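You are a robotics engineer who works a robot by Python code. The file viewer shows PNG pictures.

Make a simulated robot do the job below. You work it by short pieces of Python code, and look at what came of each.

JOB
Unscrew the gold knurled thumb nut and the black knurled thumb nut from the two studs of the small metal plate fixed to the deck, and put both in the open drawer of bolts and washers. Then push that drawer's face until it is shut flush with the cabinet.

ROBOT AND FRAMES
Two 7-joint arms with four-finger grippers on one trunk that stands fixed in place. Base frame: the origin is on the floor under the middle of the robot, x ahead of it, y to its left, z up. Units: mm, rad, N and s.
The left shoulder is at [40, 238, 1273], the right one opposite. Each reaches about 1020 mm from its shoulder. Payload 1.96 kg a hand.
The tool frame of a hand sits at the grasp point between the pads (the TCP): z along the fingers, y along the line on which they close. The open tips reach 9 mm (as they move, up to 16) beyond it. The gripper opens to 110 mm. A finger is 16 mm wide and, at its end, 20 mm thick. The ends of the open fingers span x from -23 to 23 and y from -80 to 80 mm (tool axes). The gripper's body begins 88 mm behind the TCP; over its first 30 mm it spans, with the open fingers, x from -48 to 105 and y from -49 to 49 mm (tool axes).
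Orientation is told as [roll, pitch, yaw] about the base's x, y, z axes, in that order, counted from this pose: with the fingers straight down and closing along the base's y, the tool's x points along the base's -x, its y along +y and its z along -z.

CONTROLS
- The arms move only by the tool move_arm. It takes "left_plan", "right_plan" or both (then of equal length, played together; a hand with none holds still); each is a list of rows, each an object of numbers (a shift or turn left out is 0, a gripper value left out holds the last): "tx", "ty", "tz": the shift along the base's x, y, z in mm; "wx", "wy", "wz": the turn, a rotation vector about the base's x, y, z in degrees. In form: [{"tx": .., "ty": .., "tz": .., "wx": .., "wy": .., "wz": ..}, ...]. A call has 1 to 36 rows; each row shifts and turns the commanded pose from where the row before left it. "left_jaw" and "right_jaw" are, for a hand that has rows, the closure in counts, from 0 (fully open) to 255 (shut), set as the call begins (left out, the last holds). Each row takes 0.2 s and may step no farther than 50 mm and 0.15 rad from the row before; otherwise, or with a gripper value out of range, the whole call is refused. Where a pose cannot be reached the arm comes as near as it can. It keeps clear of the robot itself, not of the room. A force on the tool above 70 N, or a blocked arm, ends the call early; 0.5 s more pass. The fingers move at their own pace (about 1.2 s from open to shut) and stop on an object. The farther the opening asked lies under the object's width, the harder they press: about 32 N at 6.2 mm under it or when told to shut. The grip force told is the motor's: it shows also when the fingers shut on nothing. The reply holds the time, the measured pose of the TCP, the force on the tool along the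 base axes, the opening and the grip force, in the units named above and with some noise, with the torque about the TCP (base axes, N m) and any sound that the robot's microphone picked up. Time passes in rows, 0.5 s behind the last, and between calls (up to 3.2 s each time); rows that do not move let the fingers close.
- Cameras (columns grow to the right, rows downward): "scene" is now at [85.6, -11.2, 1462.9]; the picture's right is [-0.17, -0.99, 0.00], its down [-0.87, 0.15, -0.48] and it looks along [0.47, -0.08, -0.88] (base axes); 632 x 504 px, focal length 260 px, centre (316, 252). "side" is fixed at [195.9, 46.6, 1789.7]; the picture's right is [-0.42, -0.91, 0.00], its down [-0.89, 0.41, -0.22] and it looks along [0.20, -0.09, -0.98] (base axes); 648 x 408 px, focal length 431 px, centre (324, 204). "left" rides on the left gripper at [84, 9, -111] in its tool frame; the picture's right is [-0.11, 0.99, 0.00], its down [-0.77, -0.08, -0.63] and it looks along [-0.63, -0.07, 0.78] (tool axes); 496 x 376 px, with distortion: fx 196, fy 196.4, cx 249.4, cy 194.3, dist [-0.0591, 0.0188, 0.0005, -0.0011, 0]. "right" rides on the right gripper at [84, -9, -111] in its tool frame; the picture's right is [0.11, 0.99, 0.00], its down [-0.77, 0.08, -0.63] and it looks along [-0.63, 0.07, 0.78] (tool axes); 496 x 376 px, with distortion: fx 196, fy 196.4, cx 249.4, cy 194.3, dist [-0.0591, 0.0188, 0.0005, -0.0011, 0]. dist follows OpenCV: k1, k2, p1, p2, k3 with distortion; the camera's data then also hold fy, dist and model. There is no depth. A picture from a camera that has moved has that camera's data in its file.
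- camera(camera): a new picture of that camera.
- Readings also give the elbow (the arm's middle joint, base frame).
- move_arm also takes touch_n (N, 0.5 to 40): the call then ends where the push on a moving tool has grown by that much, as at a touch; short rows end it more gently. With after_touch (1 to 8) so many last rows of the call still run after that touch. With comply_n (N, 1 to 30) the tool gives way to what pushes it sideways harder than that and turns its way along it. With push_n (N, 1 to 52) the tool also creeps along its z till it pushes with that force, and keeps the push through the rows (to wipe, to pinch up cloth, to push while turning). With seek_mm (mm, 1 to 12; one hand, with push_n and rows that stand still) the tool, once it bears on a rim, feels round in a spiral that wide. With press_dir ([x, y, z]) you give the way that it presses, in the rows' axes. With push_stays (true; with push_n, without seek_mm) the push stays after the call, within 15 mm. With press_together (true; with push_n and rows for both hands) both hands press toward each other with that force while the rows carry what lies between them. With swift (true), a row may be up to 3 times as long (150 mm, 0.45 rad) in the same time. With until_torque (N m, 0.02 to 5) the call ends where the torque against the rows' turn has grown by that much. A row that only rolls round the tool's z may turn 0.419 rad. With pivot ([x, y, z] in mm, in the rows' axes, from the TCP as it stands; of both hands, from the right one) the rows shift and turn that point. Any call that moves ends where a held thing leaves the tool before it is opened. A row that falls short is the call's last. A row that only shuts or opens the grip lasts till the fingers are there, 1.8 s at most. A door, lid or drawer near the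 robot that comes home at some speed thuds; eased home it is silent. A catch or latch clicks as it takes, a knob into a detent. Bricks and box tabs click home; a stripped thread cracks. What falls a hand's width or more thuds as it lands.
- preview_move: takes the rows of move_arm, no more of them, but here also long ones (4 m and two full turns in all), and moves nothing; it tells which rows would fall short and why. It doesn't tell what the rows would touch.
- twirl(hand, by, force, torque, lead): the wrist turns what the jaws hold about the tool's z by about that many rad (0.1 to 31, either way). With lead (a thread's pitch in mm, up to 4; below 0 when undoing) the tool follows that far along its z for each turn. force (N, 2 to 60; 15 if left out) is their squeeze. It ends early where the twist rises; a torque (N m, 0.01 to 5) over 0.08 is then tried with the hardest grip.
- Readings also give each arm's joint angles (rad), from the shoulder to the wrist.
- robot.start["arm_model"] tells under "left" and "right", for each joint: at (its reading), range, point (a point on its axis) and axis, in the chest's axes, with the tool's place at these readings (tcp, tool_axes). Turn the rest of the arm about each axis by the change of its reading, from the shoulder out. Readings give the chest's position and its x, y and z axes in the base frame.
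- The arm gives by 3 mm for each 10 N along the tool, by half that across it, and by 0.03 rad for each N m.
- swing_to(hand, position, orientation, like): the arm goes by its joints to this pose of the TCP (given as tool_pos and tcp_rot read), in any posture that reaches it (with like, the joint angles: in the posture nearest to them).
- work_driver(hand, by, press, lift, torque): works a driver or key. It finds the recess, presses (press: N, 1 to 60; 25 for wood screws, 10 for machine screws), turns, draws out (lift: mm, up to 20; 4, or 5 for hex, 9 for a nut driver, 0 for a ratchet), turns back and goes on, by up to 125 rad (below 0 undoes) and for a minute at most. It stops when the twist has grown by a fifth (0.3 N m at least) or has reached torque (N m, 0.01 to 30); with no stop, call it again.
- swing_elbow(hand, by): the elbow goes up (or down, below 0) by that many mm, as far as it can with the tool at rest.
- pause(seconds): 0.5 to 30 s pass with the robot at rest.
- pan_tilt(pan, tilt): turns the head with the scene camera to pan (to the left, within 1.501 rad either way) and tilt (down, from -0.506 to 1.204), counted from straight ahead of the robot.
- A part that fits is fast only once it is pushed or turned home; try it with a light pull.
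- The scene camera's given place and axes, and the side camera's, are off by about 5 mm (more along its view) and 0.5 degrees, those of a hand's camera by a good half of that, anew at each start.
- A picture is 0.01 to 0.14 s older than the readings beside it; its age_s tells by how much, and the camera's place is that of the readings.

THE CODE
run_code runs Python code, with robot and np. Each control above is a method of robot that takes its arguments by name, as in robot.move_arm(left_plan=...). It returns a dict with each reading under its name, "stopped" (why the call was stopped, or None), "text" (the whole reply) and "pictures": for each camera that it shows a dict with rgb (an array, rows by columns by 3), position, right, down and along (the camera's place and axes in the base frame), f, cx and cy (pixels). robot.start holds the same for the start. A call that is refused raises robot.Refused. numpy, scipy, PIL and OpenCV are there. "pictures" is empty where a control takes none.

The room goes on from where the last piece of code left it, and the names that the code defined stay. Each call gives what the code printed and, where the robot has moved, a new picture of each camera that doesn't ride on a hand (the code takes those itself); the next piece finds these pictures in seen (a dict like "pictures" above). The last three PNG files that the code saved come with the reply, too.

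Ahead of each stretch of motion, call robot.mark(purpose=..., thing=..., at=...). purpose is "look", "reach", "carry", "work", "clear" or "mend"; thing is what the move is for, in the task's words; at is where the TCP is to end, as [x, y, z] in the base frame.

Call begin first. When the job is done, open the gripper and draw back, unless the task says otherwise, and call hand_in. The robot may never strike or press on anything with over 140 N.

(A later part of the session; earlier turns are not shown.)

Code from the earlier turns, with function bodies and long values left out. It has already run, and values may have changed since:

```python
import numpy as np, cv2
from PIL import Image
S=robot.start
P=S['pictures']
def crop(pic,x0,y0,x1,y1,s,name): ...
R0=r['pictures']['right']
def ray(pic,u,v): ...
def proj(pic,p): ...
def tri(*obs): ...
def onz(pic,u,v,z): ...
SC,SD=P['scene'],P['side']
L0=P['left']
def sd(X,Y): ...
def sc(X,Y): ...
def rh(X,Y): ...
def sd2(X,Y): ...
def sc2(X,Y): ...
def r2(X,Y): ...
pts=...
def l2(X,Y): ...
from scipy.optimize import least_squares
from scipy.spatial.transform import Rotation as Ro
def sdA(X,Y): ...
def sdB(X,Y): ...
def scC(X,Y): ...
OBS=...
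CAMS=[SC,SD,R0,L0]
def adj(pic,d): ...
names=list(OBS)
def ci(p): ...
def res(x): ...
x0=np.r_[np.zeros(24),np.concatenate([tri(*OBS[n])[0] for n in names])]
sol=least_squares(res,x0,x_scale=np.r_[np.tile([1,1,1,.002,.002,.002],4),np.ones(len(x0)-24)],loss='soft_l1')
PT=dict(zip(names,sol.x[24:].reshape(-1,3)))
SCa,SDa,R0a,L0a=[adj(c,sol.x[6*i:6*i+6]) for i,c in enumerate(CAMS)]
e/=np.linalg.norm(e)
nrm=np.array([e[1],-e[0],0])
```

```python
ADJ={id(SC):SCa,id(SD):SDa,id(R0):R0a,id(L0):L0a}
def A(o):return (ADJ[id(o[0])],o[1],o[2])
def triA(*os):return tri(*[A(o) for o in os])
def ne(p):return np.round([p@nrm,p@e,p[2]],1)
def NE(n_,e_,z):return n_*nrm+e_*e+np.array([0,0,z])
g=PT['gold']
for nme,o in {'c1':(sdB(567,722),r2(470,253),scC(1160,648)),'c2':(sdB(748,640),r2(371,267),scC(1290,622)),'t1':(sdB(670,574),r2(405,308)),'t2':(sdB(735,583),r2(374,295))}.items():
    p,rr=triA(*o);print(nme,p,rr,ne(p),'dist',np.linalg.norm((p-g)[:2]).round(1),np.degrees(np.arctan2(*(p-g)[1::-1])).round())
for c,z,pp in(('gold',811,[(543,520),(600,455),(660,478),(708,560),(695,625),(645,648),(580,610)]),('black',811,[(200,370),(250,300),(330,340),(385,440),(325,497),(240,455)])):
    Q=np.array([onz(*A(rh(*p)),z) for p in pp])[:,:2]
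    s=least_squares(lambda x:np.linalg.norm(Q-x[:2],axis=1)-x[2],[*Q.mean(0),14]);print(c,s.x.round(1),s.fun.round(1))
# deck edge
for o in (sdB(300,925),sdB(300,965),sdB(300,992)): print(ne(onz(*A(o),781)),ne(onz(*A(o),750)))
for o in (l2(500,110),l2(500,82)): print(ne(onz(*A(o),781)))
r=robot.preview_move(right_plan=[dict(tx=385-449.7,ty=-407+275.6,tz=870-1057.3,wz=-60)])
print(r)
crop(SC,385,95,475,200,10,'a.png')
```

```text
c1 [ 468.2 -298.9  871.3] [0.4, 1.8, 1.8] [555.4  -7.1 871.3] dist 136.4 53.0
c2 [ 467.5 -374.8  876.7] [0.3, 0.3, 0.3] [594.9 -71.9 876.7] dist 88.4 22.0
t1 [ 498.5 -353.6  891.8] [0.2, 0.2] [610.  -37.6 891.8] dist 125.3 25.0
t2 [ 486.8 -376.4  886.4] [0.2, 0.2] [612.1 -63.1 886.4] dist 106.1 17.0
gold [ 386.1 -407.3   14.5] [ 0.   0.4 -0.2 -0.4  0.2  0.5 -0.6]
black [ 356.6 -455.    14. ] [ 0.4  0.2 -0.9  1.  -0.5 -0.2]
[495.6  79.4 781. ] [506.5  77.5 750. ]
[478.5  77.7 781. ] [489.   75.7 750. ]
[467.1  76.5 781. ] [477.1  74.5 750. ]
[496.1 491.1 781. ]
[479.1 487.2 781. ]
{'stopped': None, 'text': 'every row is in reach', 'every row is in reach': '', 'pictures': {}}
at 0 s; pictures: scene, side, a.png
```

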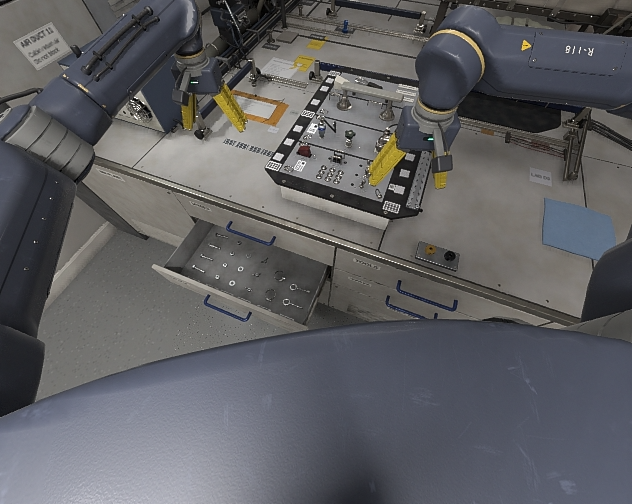

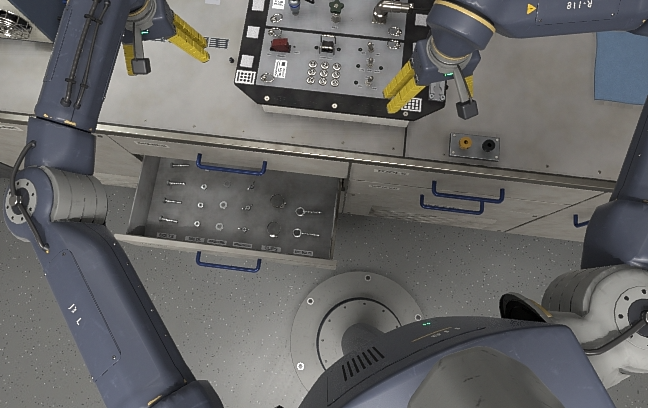

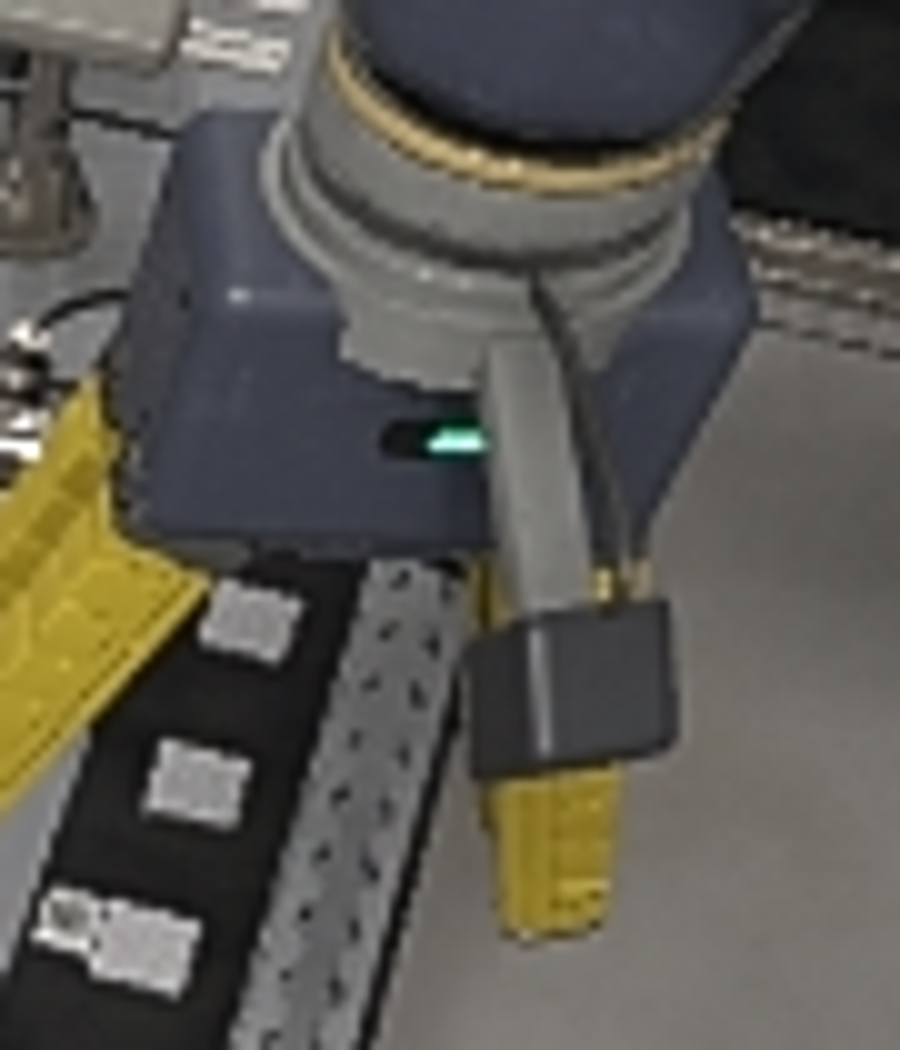

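```python
BASE=np.diag([-1.,1,-1])
ST={'last':S}
def Rrpy(rpy):return Ro.from_euler('xyz',rpy)
def pose(h='right'):
    r=ST['last'];return np.array(r[h+'_tool_pos'],float),Rrpy(r[h+'_tcp_rot'])
def yawR(deg):return Ro.from_euler('z',deg,degrees=True)
def show(r,h='right'):
    if h+'_tool_pos' in r: ST['last']=r
    print('\n'.join(l for l in r['text'].split('\n') if not l.startswith(('left' if h=='right' else 'right','chest','head'))));
def rows_from(ps,Rs):
    rows=[]
    for i in range(1,len(ps)):
        d=ps[i]-ps[i-1];w=np.degrees((Rs[i]*Rs[i-1].inv()).as_rotvec())
        rows.append(dict(tx=float(d[0]),ty=float(d[1]),tz=float(d[2]),wx=float(w[0]),wy=float(w[1]),wz=float(w[2])))
    return rows
def rounded(W,rad):
    W=[np.array(w,float) for w in W];out=[W[0]]
    for i in range(1,len(W)-1):
        a,b,c=W[i-1],W[i],W[i+1];la,lc=np.linalg.norm(a-b),np.linalg.norm(c-b)
        r_=rad[i-1] if hasattr(rad,'__len__') else rad
        ra=min(r_,la*(0.8 if i==1 else .5));rc=min(r_,lc*(0.8 if i==len(W)-2 else .5))
        p,q=b+(a-b)/la*ra,b+(c-b)/lc*rc
        out+=[(1-t)**2*p+2*t*(1-t)*b+t*t*q for t in np.linspace(0,1,20)]
    return np.array(out+[W[-1]])
def prof(n,ramp=0.3):
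    t=(np.arange(n)+.5)/n;v=np.sin(np.pi/2*np.clip(np.minimum(t,1-t)/ramp,0,1));return np.r_[0,np.cumsum(v)/v.sum()]
def path(W,R_0,R_1,rad=60,vmax=42,wmax=0.14,rot=(0,1),nmin=3):
    C=rounded(W,rad);s=np.r_[0,np.cumsum(np.linalg.norm(np.diff(C,axis=0),axis=1))]
    rv=(R_1*R_0.inv()).as_rotvec()
    for n in range(nmin,37):
        u=prof(n);ps=np.array([np.interp(u*s[-1],s,C[:,k]) for k in range(3)]).T
        ur=np.clip((u-rot[0])/(rot[1]-rot[0]),0,1)
        if np.diff(u).max()*s[-1]<=vmax and np.diff(ur).max()*np.linalg.norm(rv)<=wmax:break
    return rows_from(ps,[Ro.from_rotvec(rv*k)*R_0 for k in ur]),ps
p,Rn=pose()
G=np.array([385.7,-407.3,868])
rows1,ps=path([p,G+[4,12,70],G],Rn,yawR(-165),rad=80)
print(len(rows1),robot.preview_move(right_plan=rows1)['text'])
def prev(Ws,h='right'):
    p,Rn=pose(h)
    rows=rows_from([p]+[np.array(w[0],float) for w in Ws],[Rn]+[w[1] for w in Ws])
    return robot.preview_move(**{h+'_plan':rows})['text']
for n_,e_ in((400,320),(360,200),(400,380)):
    print(n_,e_,NE(n_,e_,480),prev([(G,yawR(-165)),(G-[0,0,56],yawR(-165)),(G-[0,0,56],yawR(-75)),(G,yawR(-75)),(NE(380,-100,860),yawR(-100)),(NE(370,e_,760),yawR(-122)),(NE(n_,e_,600),yawR(-122)),(NE(n_,e_,478),yawR(-122))]))
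```

```text
25 every row is in reach
400 320 [508.61117269  60.94813382 480.        ] right hand would fall short: row 5, 8 (row 5: joint 4 at its end (1 is at the shoulder); short by 33.0 mm and 0.087 rad; no clear posture reaches the last pose from here)
360 200 [411.34336216 -19.91578294 480.        ] right hand would fall short: row 5 (row 5: joint 4 at its end (1 is at the shoulder); short by 33.0 mm and 0.087 rad; another posture of the arm reaches the last pose)
400 380 [540.25209991 111.92706794 480.        ] right hand would fall short: row 5, 8 (row 5: joint 4 at its end (1 is at the shoulder); short by 33.0 mm and 0.087 rad; no clear posture reaches the last pose from here)
at 0 s; pictures: scene, side
```

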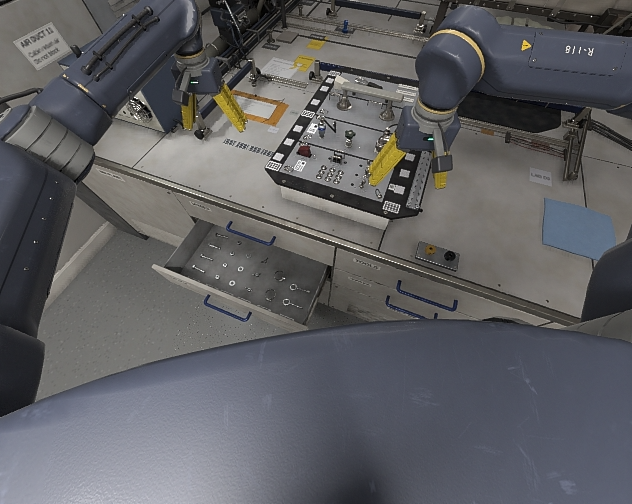

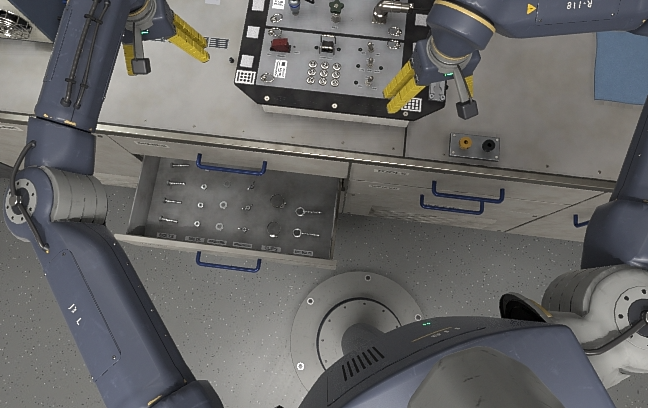

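```python
robot.mark(purpose='reach',thing='gold knurled thumb nut',at=[385.7,-407.3,812])
r=robot.move_arm(right_plan=rows1,right_jaw=160);show(r)
print(list(r['pictures']))
R1=r['pictures'].get('right') or robot.camera(camera='right')['pictures']['right']
crop(R1,0,0,496,376,2,'a.png')
crop(R1,140,60,360,260,5,'b.png')
print(proj(R1,PT['gold']),proj(R1,PT['black']))
```

```text
time: 5.5
right_tool_pos: [384.7, -407.9, 868.0]
right_tcp_rot: [-0.001, 0.002, -2.876]
right_force: [-1.1, 0.3, -0.3]
right_moment: [-0.01, 0.01, -0.05]
right_grip_width: 41.5
right_grip_force: 4.0
right_joint angles: [0.841, 1.295, -1.269, 2.204, -2.454, 1.628, 0.168]
right_elbow: [159.4, -654.5, 1179.9]
right joints allow a turn about the tool's z of: [3.316, -3.316]
[]
[248.76179907 151.19711384] [280.94267157 187.73262066]
at 6 s; pictures: scene, side, a.png, b.png
```

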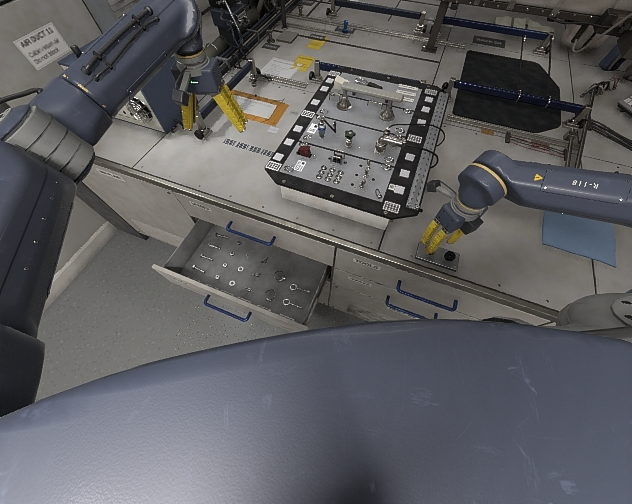

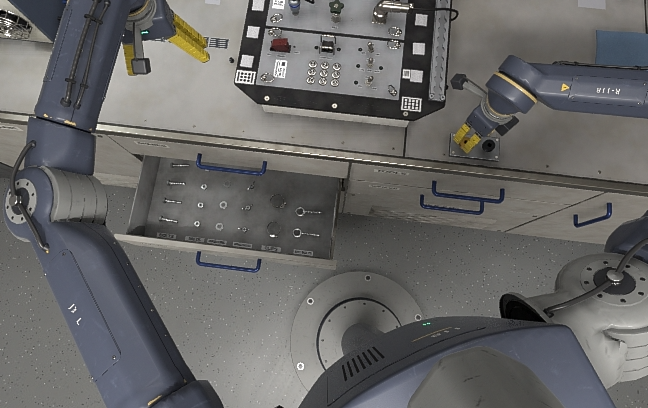

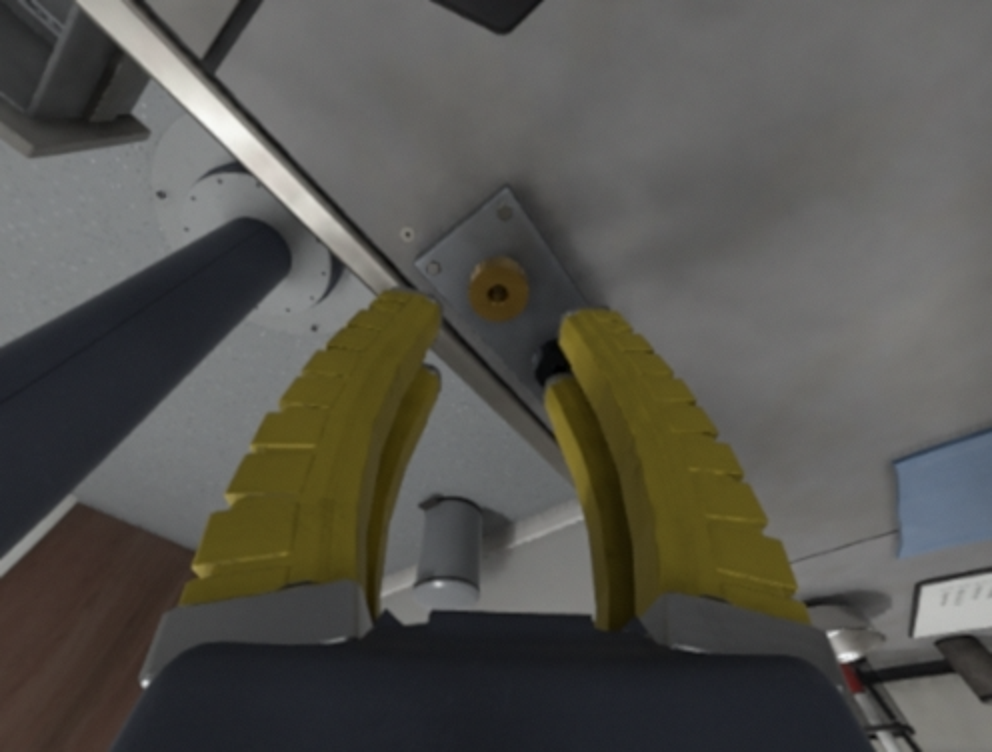

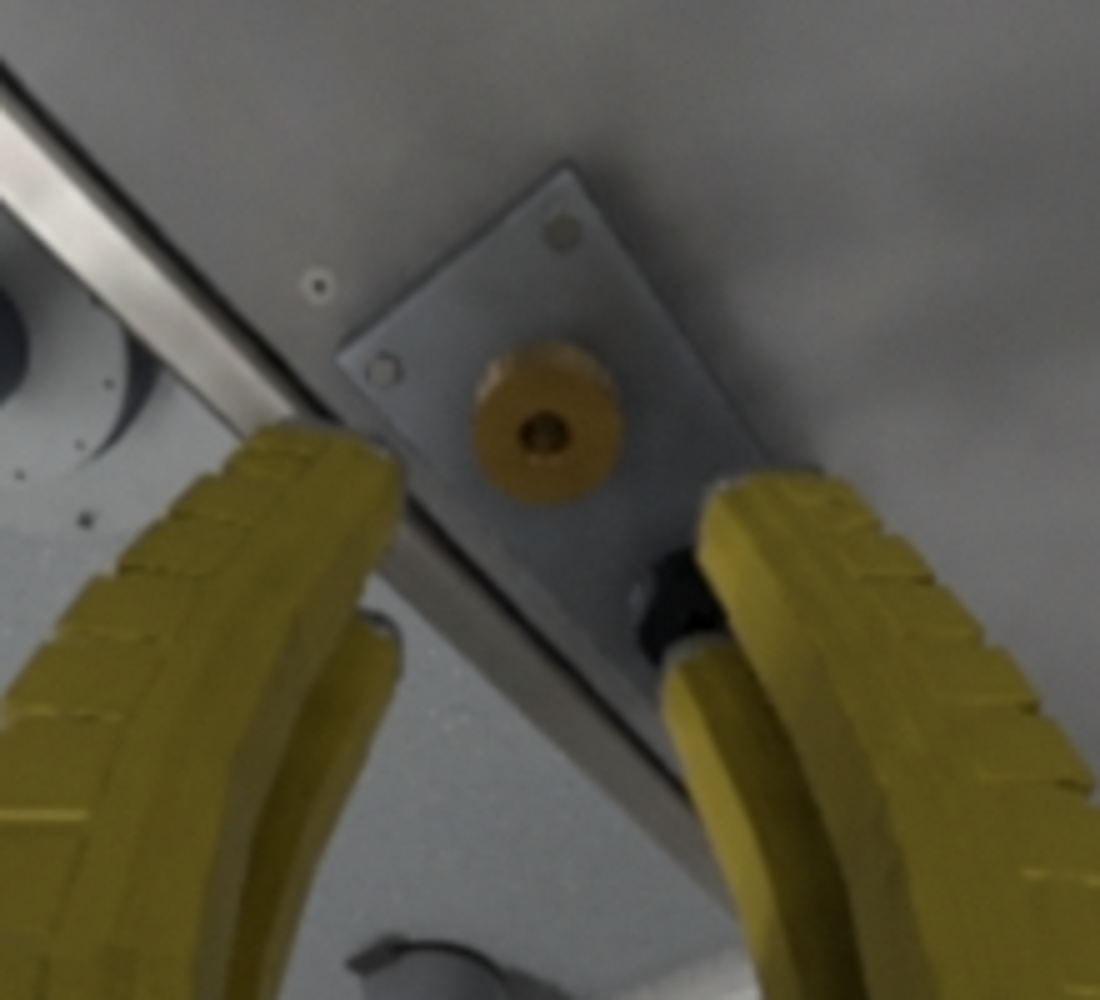

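```python
def avgpic(cam,n=4):
    ps=[robot.camera(camera=cam)['pictures'][cam] for i in range(n)]
    q=dict(ps[0])
    for a in('rgb','position','right','down','along'):q[a]=np.mean([np.array(p[a],float) for p in ps],0)
    return q
def r1(X,Y):return (R1,140+X/5-.5,60+Y/5-.5)
def r1f(X,Y):return (R1,X/2-.5,Y/2-.5)
OBS={k:list(v) for k,v in OBS.items()}
OBS['gold'].append(r1(545,432));OBS['p_fl'].append(r1(562,231));OBS['p_nl'].append(r1(383,370));OBS['d_0'].append(r1(319,286))
OBS['c 2']=[sdB(748,640),r2(371,267),scC(1290,622),r1f(503,35)]
GRP={id(SC):0,id(SD):1,id(R0):2,id(L0):3,id(R1):2}
def adjc(pic,d):
    M=np.array([pic['right'],pic['down'],pic['along']]).T
    return adj(pic,np.r_[M@d[:3],M@d[3:]])
def BA():
    global PT,CAL
    names=list(OBS)
    pics={id(o[0]):o[0] for n in names for o in OBS[n]}
    def res(x):
        cs={i:adjc(c,x[6*GRP[i]:6*GRP[i]+6]) for i,c in pics.items()}
        r=[]
        for i in range(4):
            sp,sr=(np.array([3,3,7]),0.006) if i<2 else (np.array([1.8,1.8,3.5]),0.004)
            r+=list(x[6*i:6*i+3]/sp)+list(x[6*i+3:6*i+6]/sr)
        X=x[24:].reshape(-1,3)
        for n,p in zip(names,X):
            w=0.35 if (' ' not in n) else 1.5
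            for pic,u,v in OBS[n]: r+=list((proj(cs[id(pic)],p)-[u,v])/w)
        for pre,s in(('d_',.3),('p_',.3),('f_',3),(('gold','black'),.7)):
            z=np.array([p[2] for n,p in zip(names,X) if n.startswith(pre)]);r+=list((z-z.mean())/s)
        return np.array(r)
    x0=np.r_[np.zeros(24),np.concatenate([PT[n] if n in PT else tri(*OBS[n])[0] for n in names])]
    sol=least_squares(res,x0,x_scale=np.r_[np.tile([1,1,1,.002,.002,.002],4),np.ones(len(x0)-24)],loss='soft_l1')
    CAL=sol.x[:24].reshape(4,6);PT=dict(zip(names,sol.x[24:].reshape(-1,3)))
    sdv=np.sqrt(np.diag(np.linalg.inv(sol.jac.T@sol.jac)))
    print(sol.cost,len(sol.fun)-len(x0),'sd gold',sdv[24:27].round(1));np.set_printoptions(suppress=True);print(CAL.round(4))
BA()
def C(pic,g=None):return adjc(pic,CAL[GRP[id(pic)] if g is None else g])
def A(o):return (C(o[0]),o[1],o[2])
for n in ['gold','black','p_fl','p_nl','d_0','c 2','f_eye1']:print(n,PT[n].round(1),[(proj(C(o[0]),PT[n])-o[1:]).round(1) for o in OBS[n]])
def toolpt(q,h='right'):
    p,Rn=pose(h);return p+Rn.as_matrix()@BASE@np.array(q,float)
def overlay(pic,cal,ptsl,box,s,name):
    x0,y0,x1,y1=box
    im=np.array(Image.fromarray(np.clip(np.asarray(pic['rgb'],float)*1.5,0,255).astype(np.uint8)).crop(box).resize(((x1-x0)*s,(y1-y0)*s),Image.BICUBIC))
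    o=.5 if 'dist' in pic else 0
    for p,col in ptsl:
        u,v=proj(cal,p);cv2.circle(im,(int((u+o-x0)*s),int((v+o-y0)*s)),2,col,-1)
    Image.fromarray(im).save(name)
R1b=avgpic('right')
pl=[(toolpt([x,y,z]),c) for x in(-23,-7,7,23) for y in(-20.7,20.7) for z,c in((15,(255,0,0)),(0,(0,0,255)))]
pl+=[(PT['gold']+[14*np.cos(t),14*np.sin(t),0],(0,255,0)) for t in np.arange(0,6.28,.4)]
overlay(R1b,C(R1b,2),pl,(180,85,320,215),8,'a.png')
```

```text
22.694330328262154 138 sd gold [0.6 0.6 3. ]
[[  1.533   -2.7794 -10.3954  -0.0033   0.0048   0.0044]
 [ -0.6996   3.4824   0.1515  -0.0008  -0.0061   0.0026]
 [  1.7788   1.1995   0.6907  -0.001    0.0048   0.003 ]
 [  0.2571  -0.6      6.5004  -0.0017   0.0012  -0.0028]]
gold [ 387.3 -409.3  807.7] [array([-0.2,  0. ]), array([0.1, 0.3]), array([0.4, 0.2]), array([0.1, 0.2])]
black [ 357.7 -457.3  807.7] [array([-0., -0.]), array([-0.1,  0. ]), array([-0., -0.])]
p_fl [ 418.5 -400.6  791. ] [array([ 0.1, -0. ]), array([ 0. , -0.2]), array([ 0. , -0.1])]
p_nl [ 381.1 -377.1  791. ] [array([-0.2, -0.1]), array([0.1, 0. ]), array([-0.2, -0.1]), array([-0. , -0.1])]
d_0 [ 387.6 -360.1  777.5] [array([ 0.1, -0. ]), array([-0.1,  0.1]), array([-0.1,  0.2]), array([-0.1,  0. ])]
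c 2 [ 470.4 -378.   870.8] [array([ 0.2, -0.1]), array([-0.5, -0.3]), array([-0. ,  0.4]), array([-0.1, -0.1])]
f_eye1 [473.1  11.9 460.8] [array([-0. , -0.1]), array([0. , 0.3]), array([0., 0.])]
at 6 s; pictures: a.png
```

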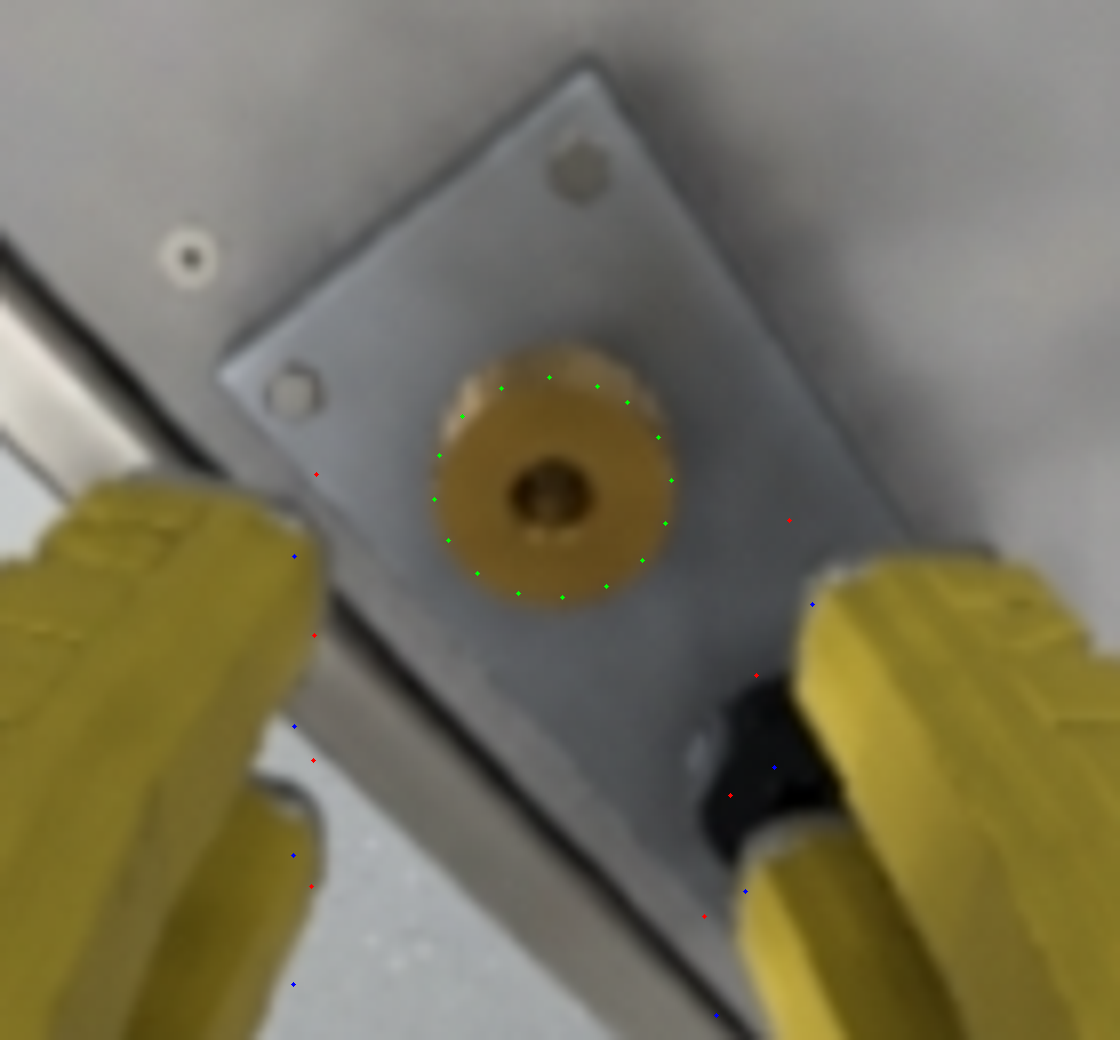

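```python
p,Rn=pose()
G=np.array([387.2,-409.0,808])
robot.mark(purpose='reach',thing='gold knurled thumb nut',at=G.tolist())
rows,ps=path([p,G+[0,0,30],G],Rn,yawR(-164),rad=15,vmax=6)
r=robot.move_arm(right_plan=rows,touch_n=4);show(r);print(r['stopped'])
R2=avgpic('right');GRP[id(R2)]=2
pl=[(toolpt([x,y,z]),c) for x in(-23,-7,7,23) for y in(-20.7,20.7) for z,c in((15,(255,0,0)),(0,(0,0,255)))]
pl+=[(PT[k]+[14.5*np.cos(t),14.5*np.sin(t),0],(0,255,0)) for t in np.arange(0,6.28,.4) for k in('gold','black')]+[(PT[k],(0,255,0)) for k in('gold','p_fl','p_nl','d_0')]+[(pose()[0],(255,0,255))]
overlay(R2,C(R2),pl,(180,110,320,240),8,'a.png')
```

```text
time: 8.6
right_tool_pos: [387.4, -409.7, 808.1]
right_tcp_rot: [0.0, -0.001, -2.868]
right_force: [0.2, -0.3, -0.1]
right_moment: [0.0, 0.03, 0.02]
right_grip_width: 41.5
right_grip_force: 3.2
right_joint angles: [0.75, 1.237, -1.299, 2.108, -2.506, 1.517, 0.192]
right_elbow: [165.7, -645.8, 1153.4]
right joints allow a turn about the tool's z of: [3.142, -3.665]
None
at 9 s; pictures: scene, side, a.png
```

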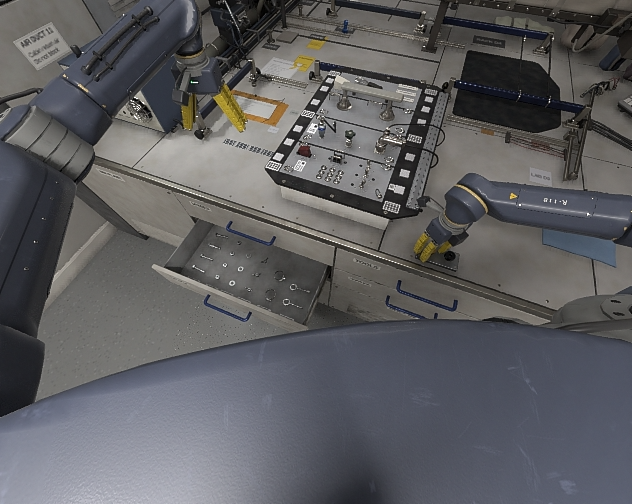

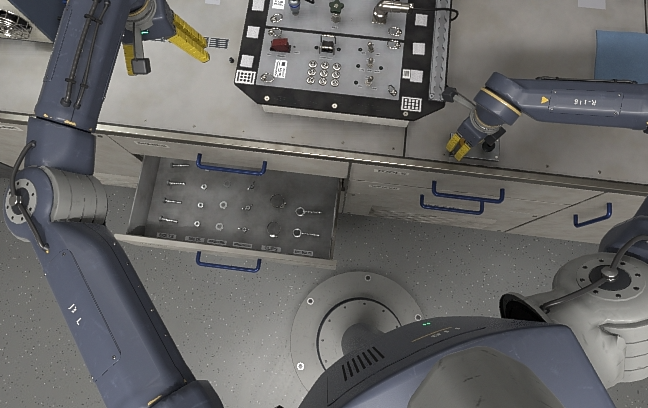

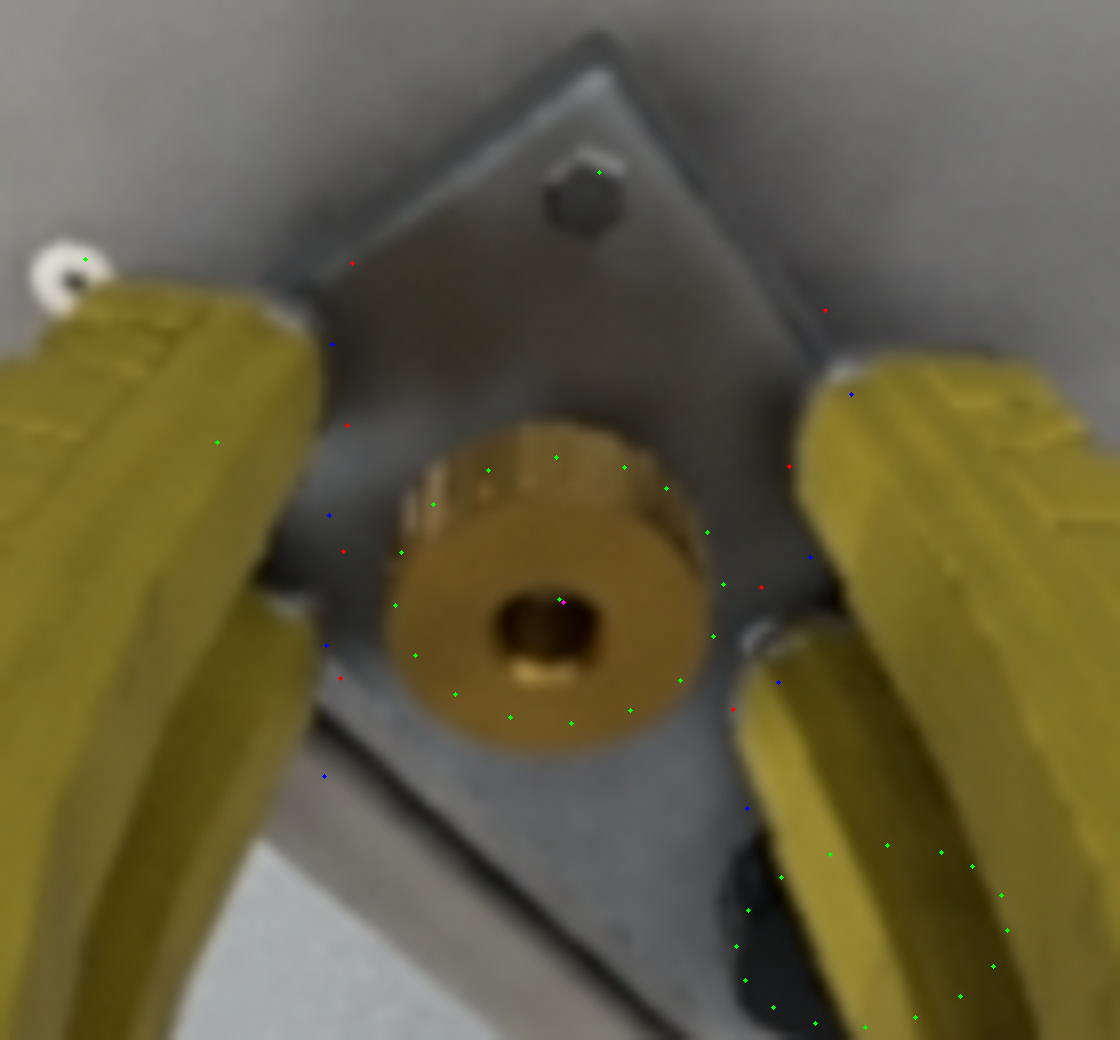

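```python
def camtool(pic,p,rpy):
    M=Rrpy(rpy).as_matrix()@BASE
    return (M.T@(pic['position']-np.array(p))).round(1),(M.T@pic['right']).round(4),(M.T@pic['along']).round(4)
print(camtool(R0,S['right_tool_pos'],S['right_tcp_rot']))
print(camtool(R1,[384.7, -407.9, 868.0],[-0.001, 0.002, -2.876]))
print(camtool(R1b,[384.7, -407.9, 868.0],[-0.001, 0.002, -2.876]))
print(camtool(R2,r['right_tool_pos'],r['right_tcp_rot']))
for i in range(3):
    q=robot.camera(camera='right')['pictures']['right'];print(q['position'],q['along'],q['age_s'])
```

```text
(array([  84. ,  -10.3, -111.2]), array([ 0.1058,  0.9944, -0.0028]), array([-0.6261,  0.0688,  0.7767]))
(array([  83.9,   -9. , -110.9]), array([ 0.1062,  0.9943, -0.0015]), array([-0.6271,  0.0682,  0.776 ]))
(array([  83.9,   -9. , -110.9]), array([ 0.1062,  0.9943, -0.0015]), array([-0.6271,  0.0682,  0.776 ]))
(array([  82.5,  -11.6, -111.3]), array([0.107 , 0.9943, 0.0013]), array([-0.626 ,  0.0663,  0.7771]))
[ 463.8 -376.2  919.3] [-0.5855 -0.2332 -0.7765] 0.091
[ 463.8 -376.2  919.3] [-0.5855 -0.2332 -0.7765] 0.091
[ 463.8 -376.2  919.3] [-0.5855 -0.2332 -0.7765] 0.091
at 9 s; pictures: none, as the robot has not moved
```

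```python
def fixpos(pic,p,rpy,h='right'):
    M=Rrpy(rpy).as_matrix()@BASE
    pic['position']=0.8*(np.array(p)+M@np.array([84,-9 if h=='right' else 9,-111]))+0.2*np.array(pic['position'])
fixpos(R0,S['right_tool_pos'],S['right_tcp_rot']);fixpos(L0,S['left_tool_pos'],S['left_tcp_rot'],'left')
fixpos(R1,[384.7, -407.9, 868.0],[-0.001, 0.002, -2.876]);fixpos(R2,r['right_tool_pos'],r['right_tcp_rot'])
def r2c(X,Y):return (R2,180+X/8-.5,110+Y/8-.5)
OBS['gold'].append(r2c(547,635));OBS['p_fl'].append(r2c(584,201));OBS['d_0'].append(r2c(73,282))
OBS['gold'][3]=(R1,180+551/8-.5,85+498/8-.5)
BA()
for n in ['gold','black','p_fl','p_nl','d_0','c 2','f_eye1']:print(n,PT[n].round(1),[(proj(C(o[0]),PT[n])-o[1:]).round(1) for o in OBS[n]])
z=PT['gold'][2]
Q=np.array([onz(*A(r2c(*p)),z) for p in [(385,620),(440,530),(550,497),(660,530),(712,620),(670,715),(550,760),(430,715)]])[:,:2]
s=least_squares(lambda x:np.linalg.norm(Q-x[:2],axis=1)-x[2],[*Q.mean(0),14]);print(s.x.round(1),s.fun.round(1))
for dz in(8,10,12,14):print(dz,np.linalg.norm(onz(*A(r2c(555,420)),z-dz)[:2]-s.x[:2]))
```

```text
33.49575334755301 144 sd gold [0.6 0.6 2.5]
[[ 3.6347 -2.5474 -7.367   0.0002  0.0042  0.0041]
 [ 0.6394  3.9264  4.3031  0.0019 -0.0063  0.003 ]
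 [-0.162   0.9524  0.172  -0.0047  0.006   0.0041]
 [-1.678  -0.2343  4.8433 -0.0032 -0.0007 -0.0038]]
gold [ 387.9 -408.1  812.8] [array([-0., -0.]), array([0.2, 0.2]), array([0.1, 0.2]), array([1.1, 0.6]), array([-0.4, -0.2])]
black [ 358.6 -455.1  812.6] [array([-0.1, -0. ]), array([-0.1, -0.1]), array([-0.1, -0. ])]
p_fl [ 418.8 -399.3  795.8] [array([0.1, 0. ]), array([ 0. , -0.2]), array([0.8, 0.3]), array([-0.2, -0.5])]
p_nl [ 382.  -375.8  795.7] [array([-0.4, -0.2]), array([-0., -0.]), array([0.1, 0. ]), array([0. , 0.2])]
d_0 [ 388.3 -359.6  781.7] [array([0.2, 0. ]), array([-0.1,  0.2]), array([-0.2,  0.1]), array([0.5, 0.3]), array([-0.6, -0.3])]
c 2 [ 469.6 -376.3  876.2] [array([0.3, 0. ]), array([-0.3, -0.1]), array([-0. ,  0.2]), array([-0. , -0.1])]
f_eye1 [474.3   9.5 467.6] [array([-0.1, -0.2]), array([0. , 0.3]), array([ 0., -0.])]
[ 387.8 -408.6   14.1] [-0.   0.  -0.   0.1 -0.1 -0.1  0.3 -0.2]
8 16.635386878134543
10 15.464920223975765
12 14.26084200444214
14 13.184788603440346
at 9 s; pictures: none, as the robot has not moved
```

```python
robot.mark(purpose='work',thing='gold knurled thumb nut',at=[387.4,-409,818])
r=robot.twirl(hand='right',by=-3.0,force=20,torque=0.8,lead=-1.25);show(r);print(r['stopped'])
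def look(name='a.png',box=(180,110,320,240),s=7,cam='right'):
    q=avgpic(cam,3);overlay(q,q,[],box,s,name);return q
R3=look()
```

```text
time: 19.6
right_tool_pos: [387.3, -408.0, 811.5]
right_tcp_rot: [0.0, -0.001, -1.954]
right_force: [0.0, 0.6, 0.5]
right_mean force: [0.22, 0.34, -1.47]
right_moment: [0.03, -0.01, 0.02]
right_grip_width: 18.6
right_grip_force: 4.9
right_joint angles: [0.806, 1.244, -1.36, 2.114, -2.491, 1.499, -0.702]
right_elbow: [167.2, -646.2, 1158.7]
fingers rolled: -3.002
strokes: 3
None
at 20 s; pictures: scene, side, a.png
```

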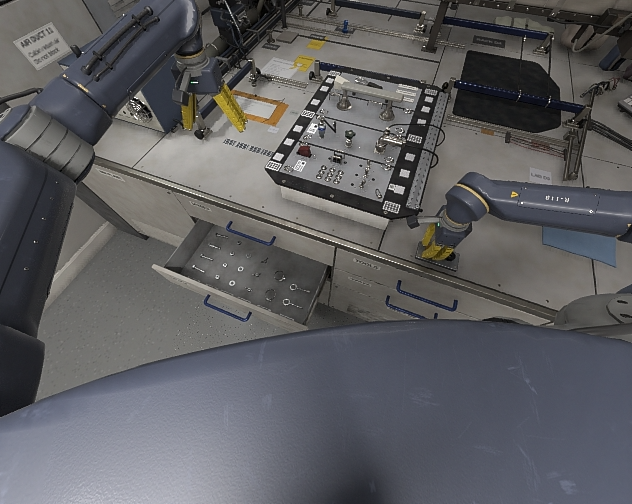

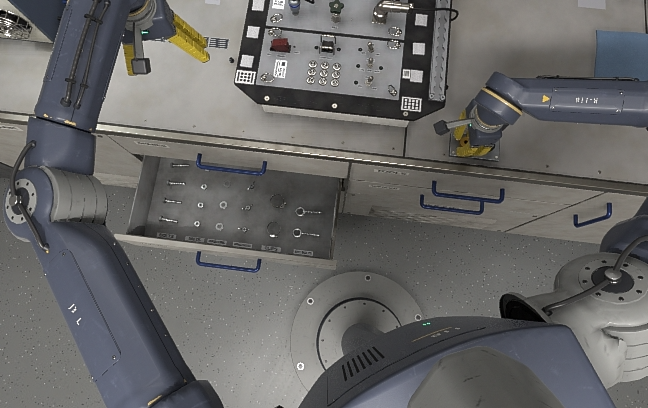

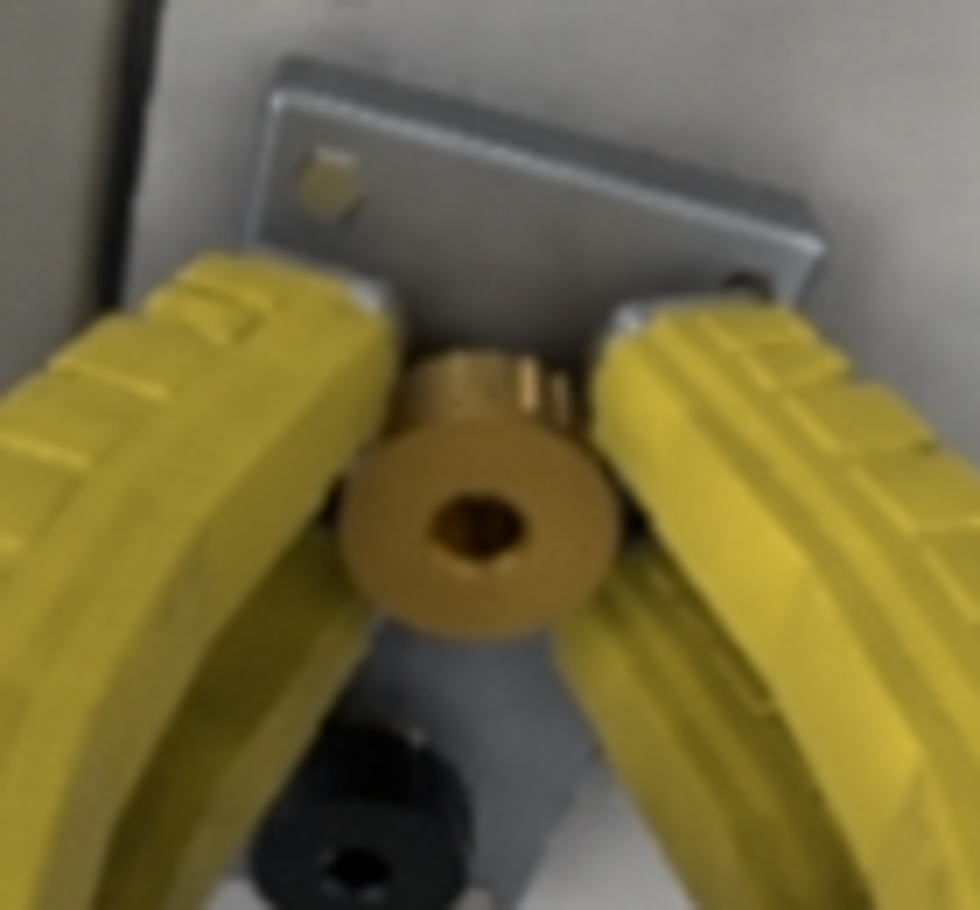

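```python
p,Rn=pose()
rows,ps=path([p,[387.5,-408.6,809.3]],Rn,yawR(-164),wmax=0.14)
r=robot.move_arm(right_plan=rows,right_jaw=196);show(r)
R4=look('b.png')
r=robot.twirl(hand='right',by=-14.0,force=12,torque=0.8,lead=-1.25);show(r);print(r['stopped'])
R5=look()
```

```text
time: 21.7
right_tool_pos: [387.0, -409.8, 809.4]
right_tcp_rot: [-0.002, -0.003, -2.859]
right_force: [0.3, -0.5, -0.4]
right_moment: [0.0, -0.03, -0.03]
right_grip_width: 26.5
right_grip_force: 4.2
right_joint angles: [0.674, 1.234, -1.203, 2.108, -2.519, 1.552, 0.15]
right_elbow: [159.0, -647.4, 1143.1]
right joints allow a turn about the tool's z of: [3.142, -3.316]
time: 55.4
right_tool_pos: [387.9, -408.3, 813.1]
right_tcp_rot: [0.006, -0.005, -1.428]
right_force: [-0.9, -0.5, -0.2]
right_mean force: [-0.09, 0.11, -0.4]
right_moment: [-0.02, -0.01, -0.01]
right_grip_width: 18.7
right_grip_force: 4.5
right_joint angles: [0.73, 1.243, -1.265, 2.124, -2.519, 1.532, -1.251]
right_elbow: [160.7, -647.1, 1151.9]
fingers rolled: -13.998
strokes: 6
None
at 55 s; pictures: scene, side, b.png, a.png
```

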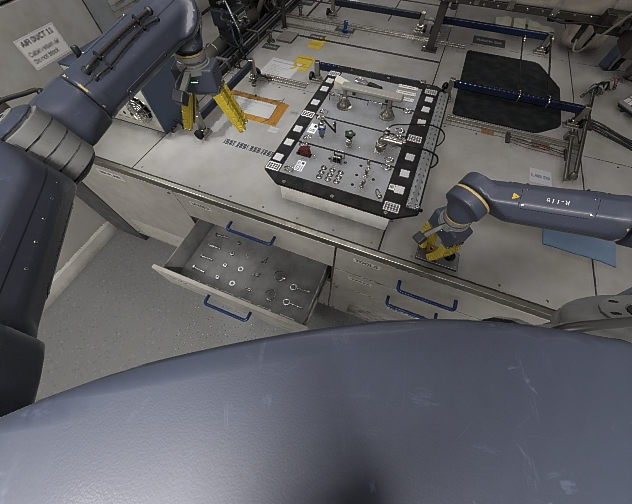

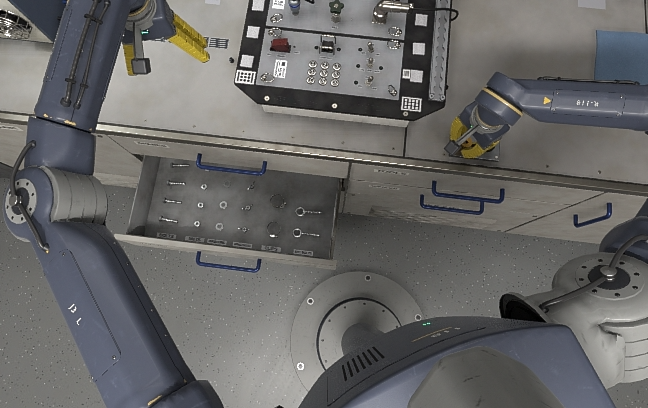

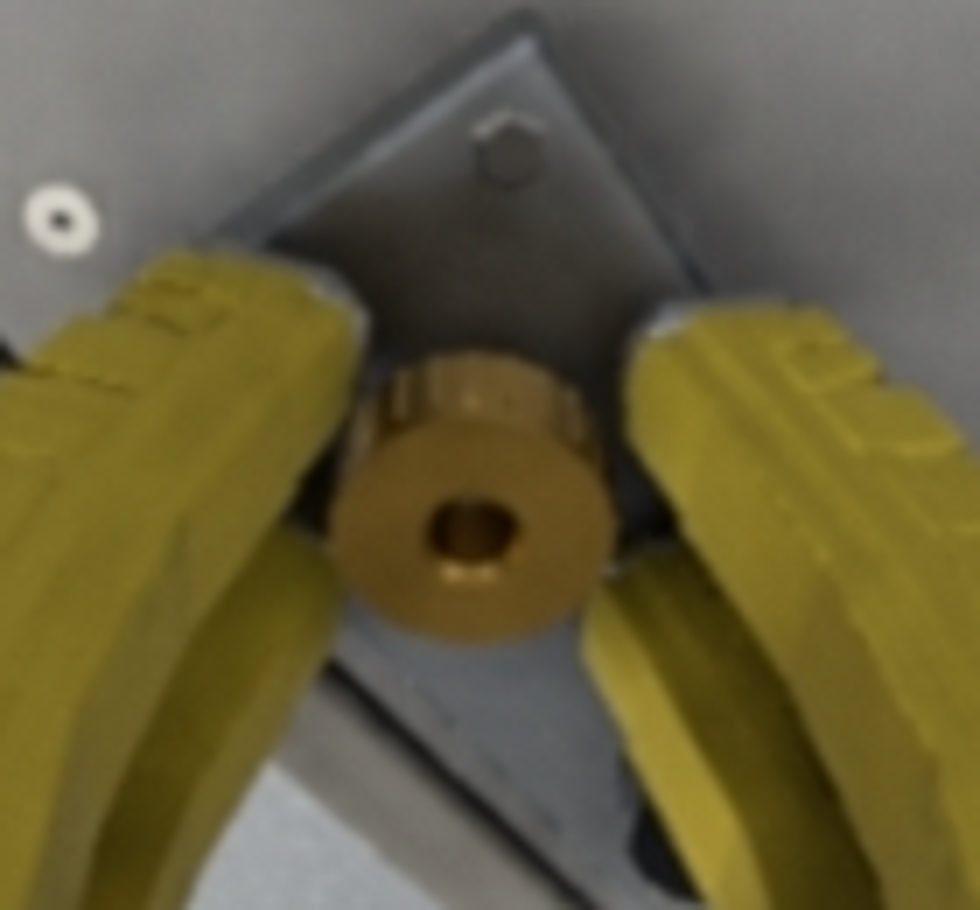

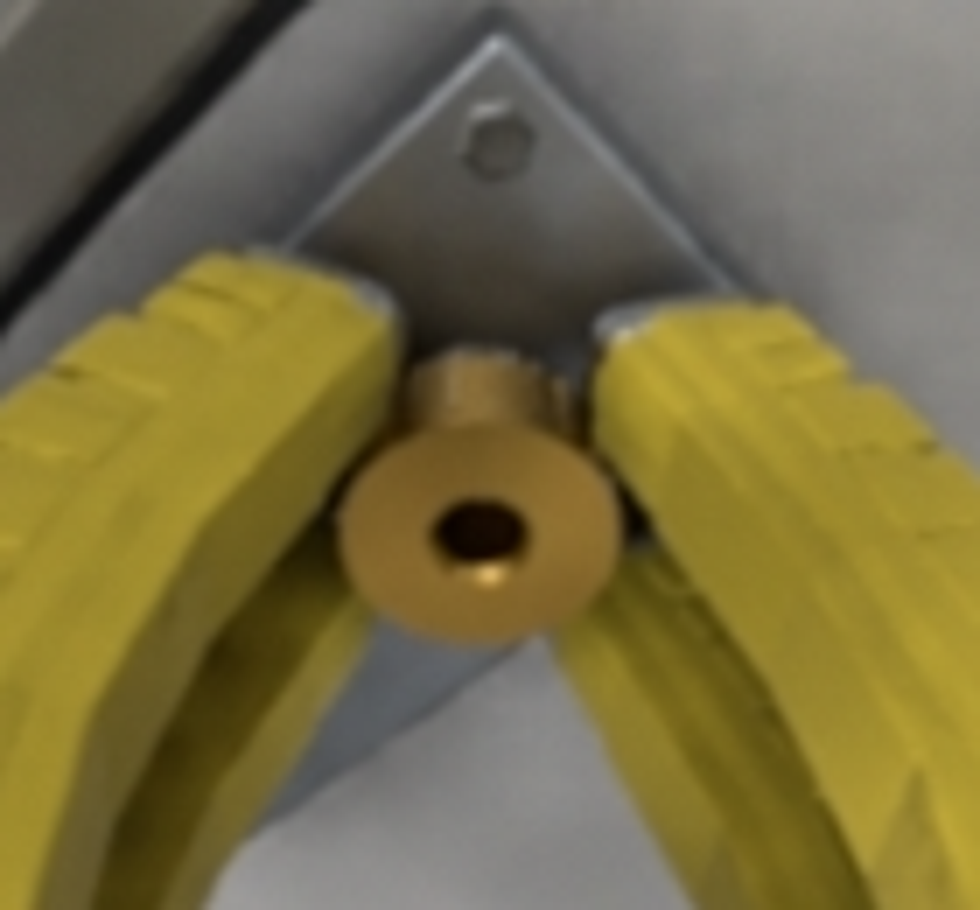

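```python
r=robot.twirl(hand='right',by=-25.0,force=12,torque=0.8,lead=-1.25);show(r);print(r['stopped'])
R6=look()
```

```text
time: 108.7
right_tool_pos: [387.7, -409.3, 823.9]
right_tcp_rot: [0.009, -0.01, 0.157]
right_force: [-0.2, -0.2, 0.2]
right_moment: [0.0, 0.0, 0.0]
right_grip_width: 9.5
right_grip_force: 33.6
right_joint angles: [0.892, 1.269, -1.438, 2.136, -2.454, 1.47, -2.793]
right_elbow: [168.2, -653.0, 1175.7]
fingers rolled: -23.562
strokes: 9
stopped: it has come off its thread and is still held
it has come off its thread and is still held
at 109 s; pictures: scene, side, a.png
```

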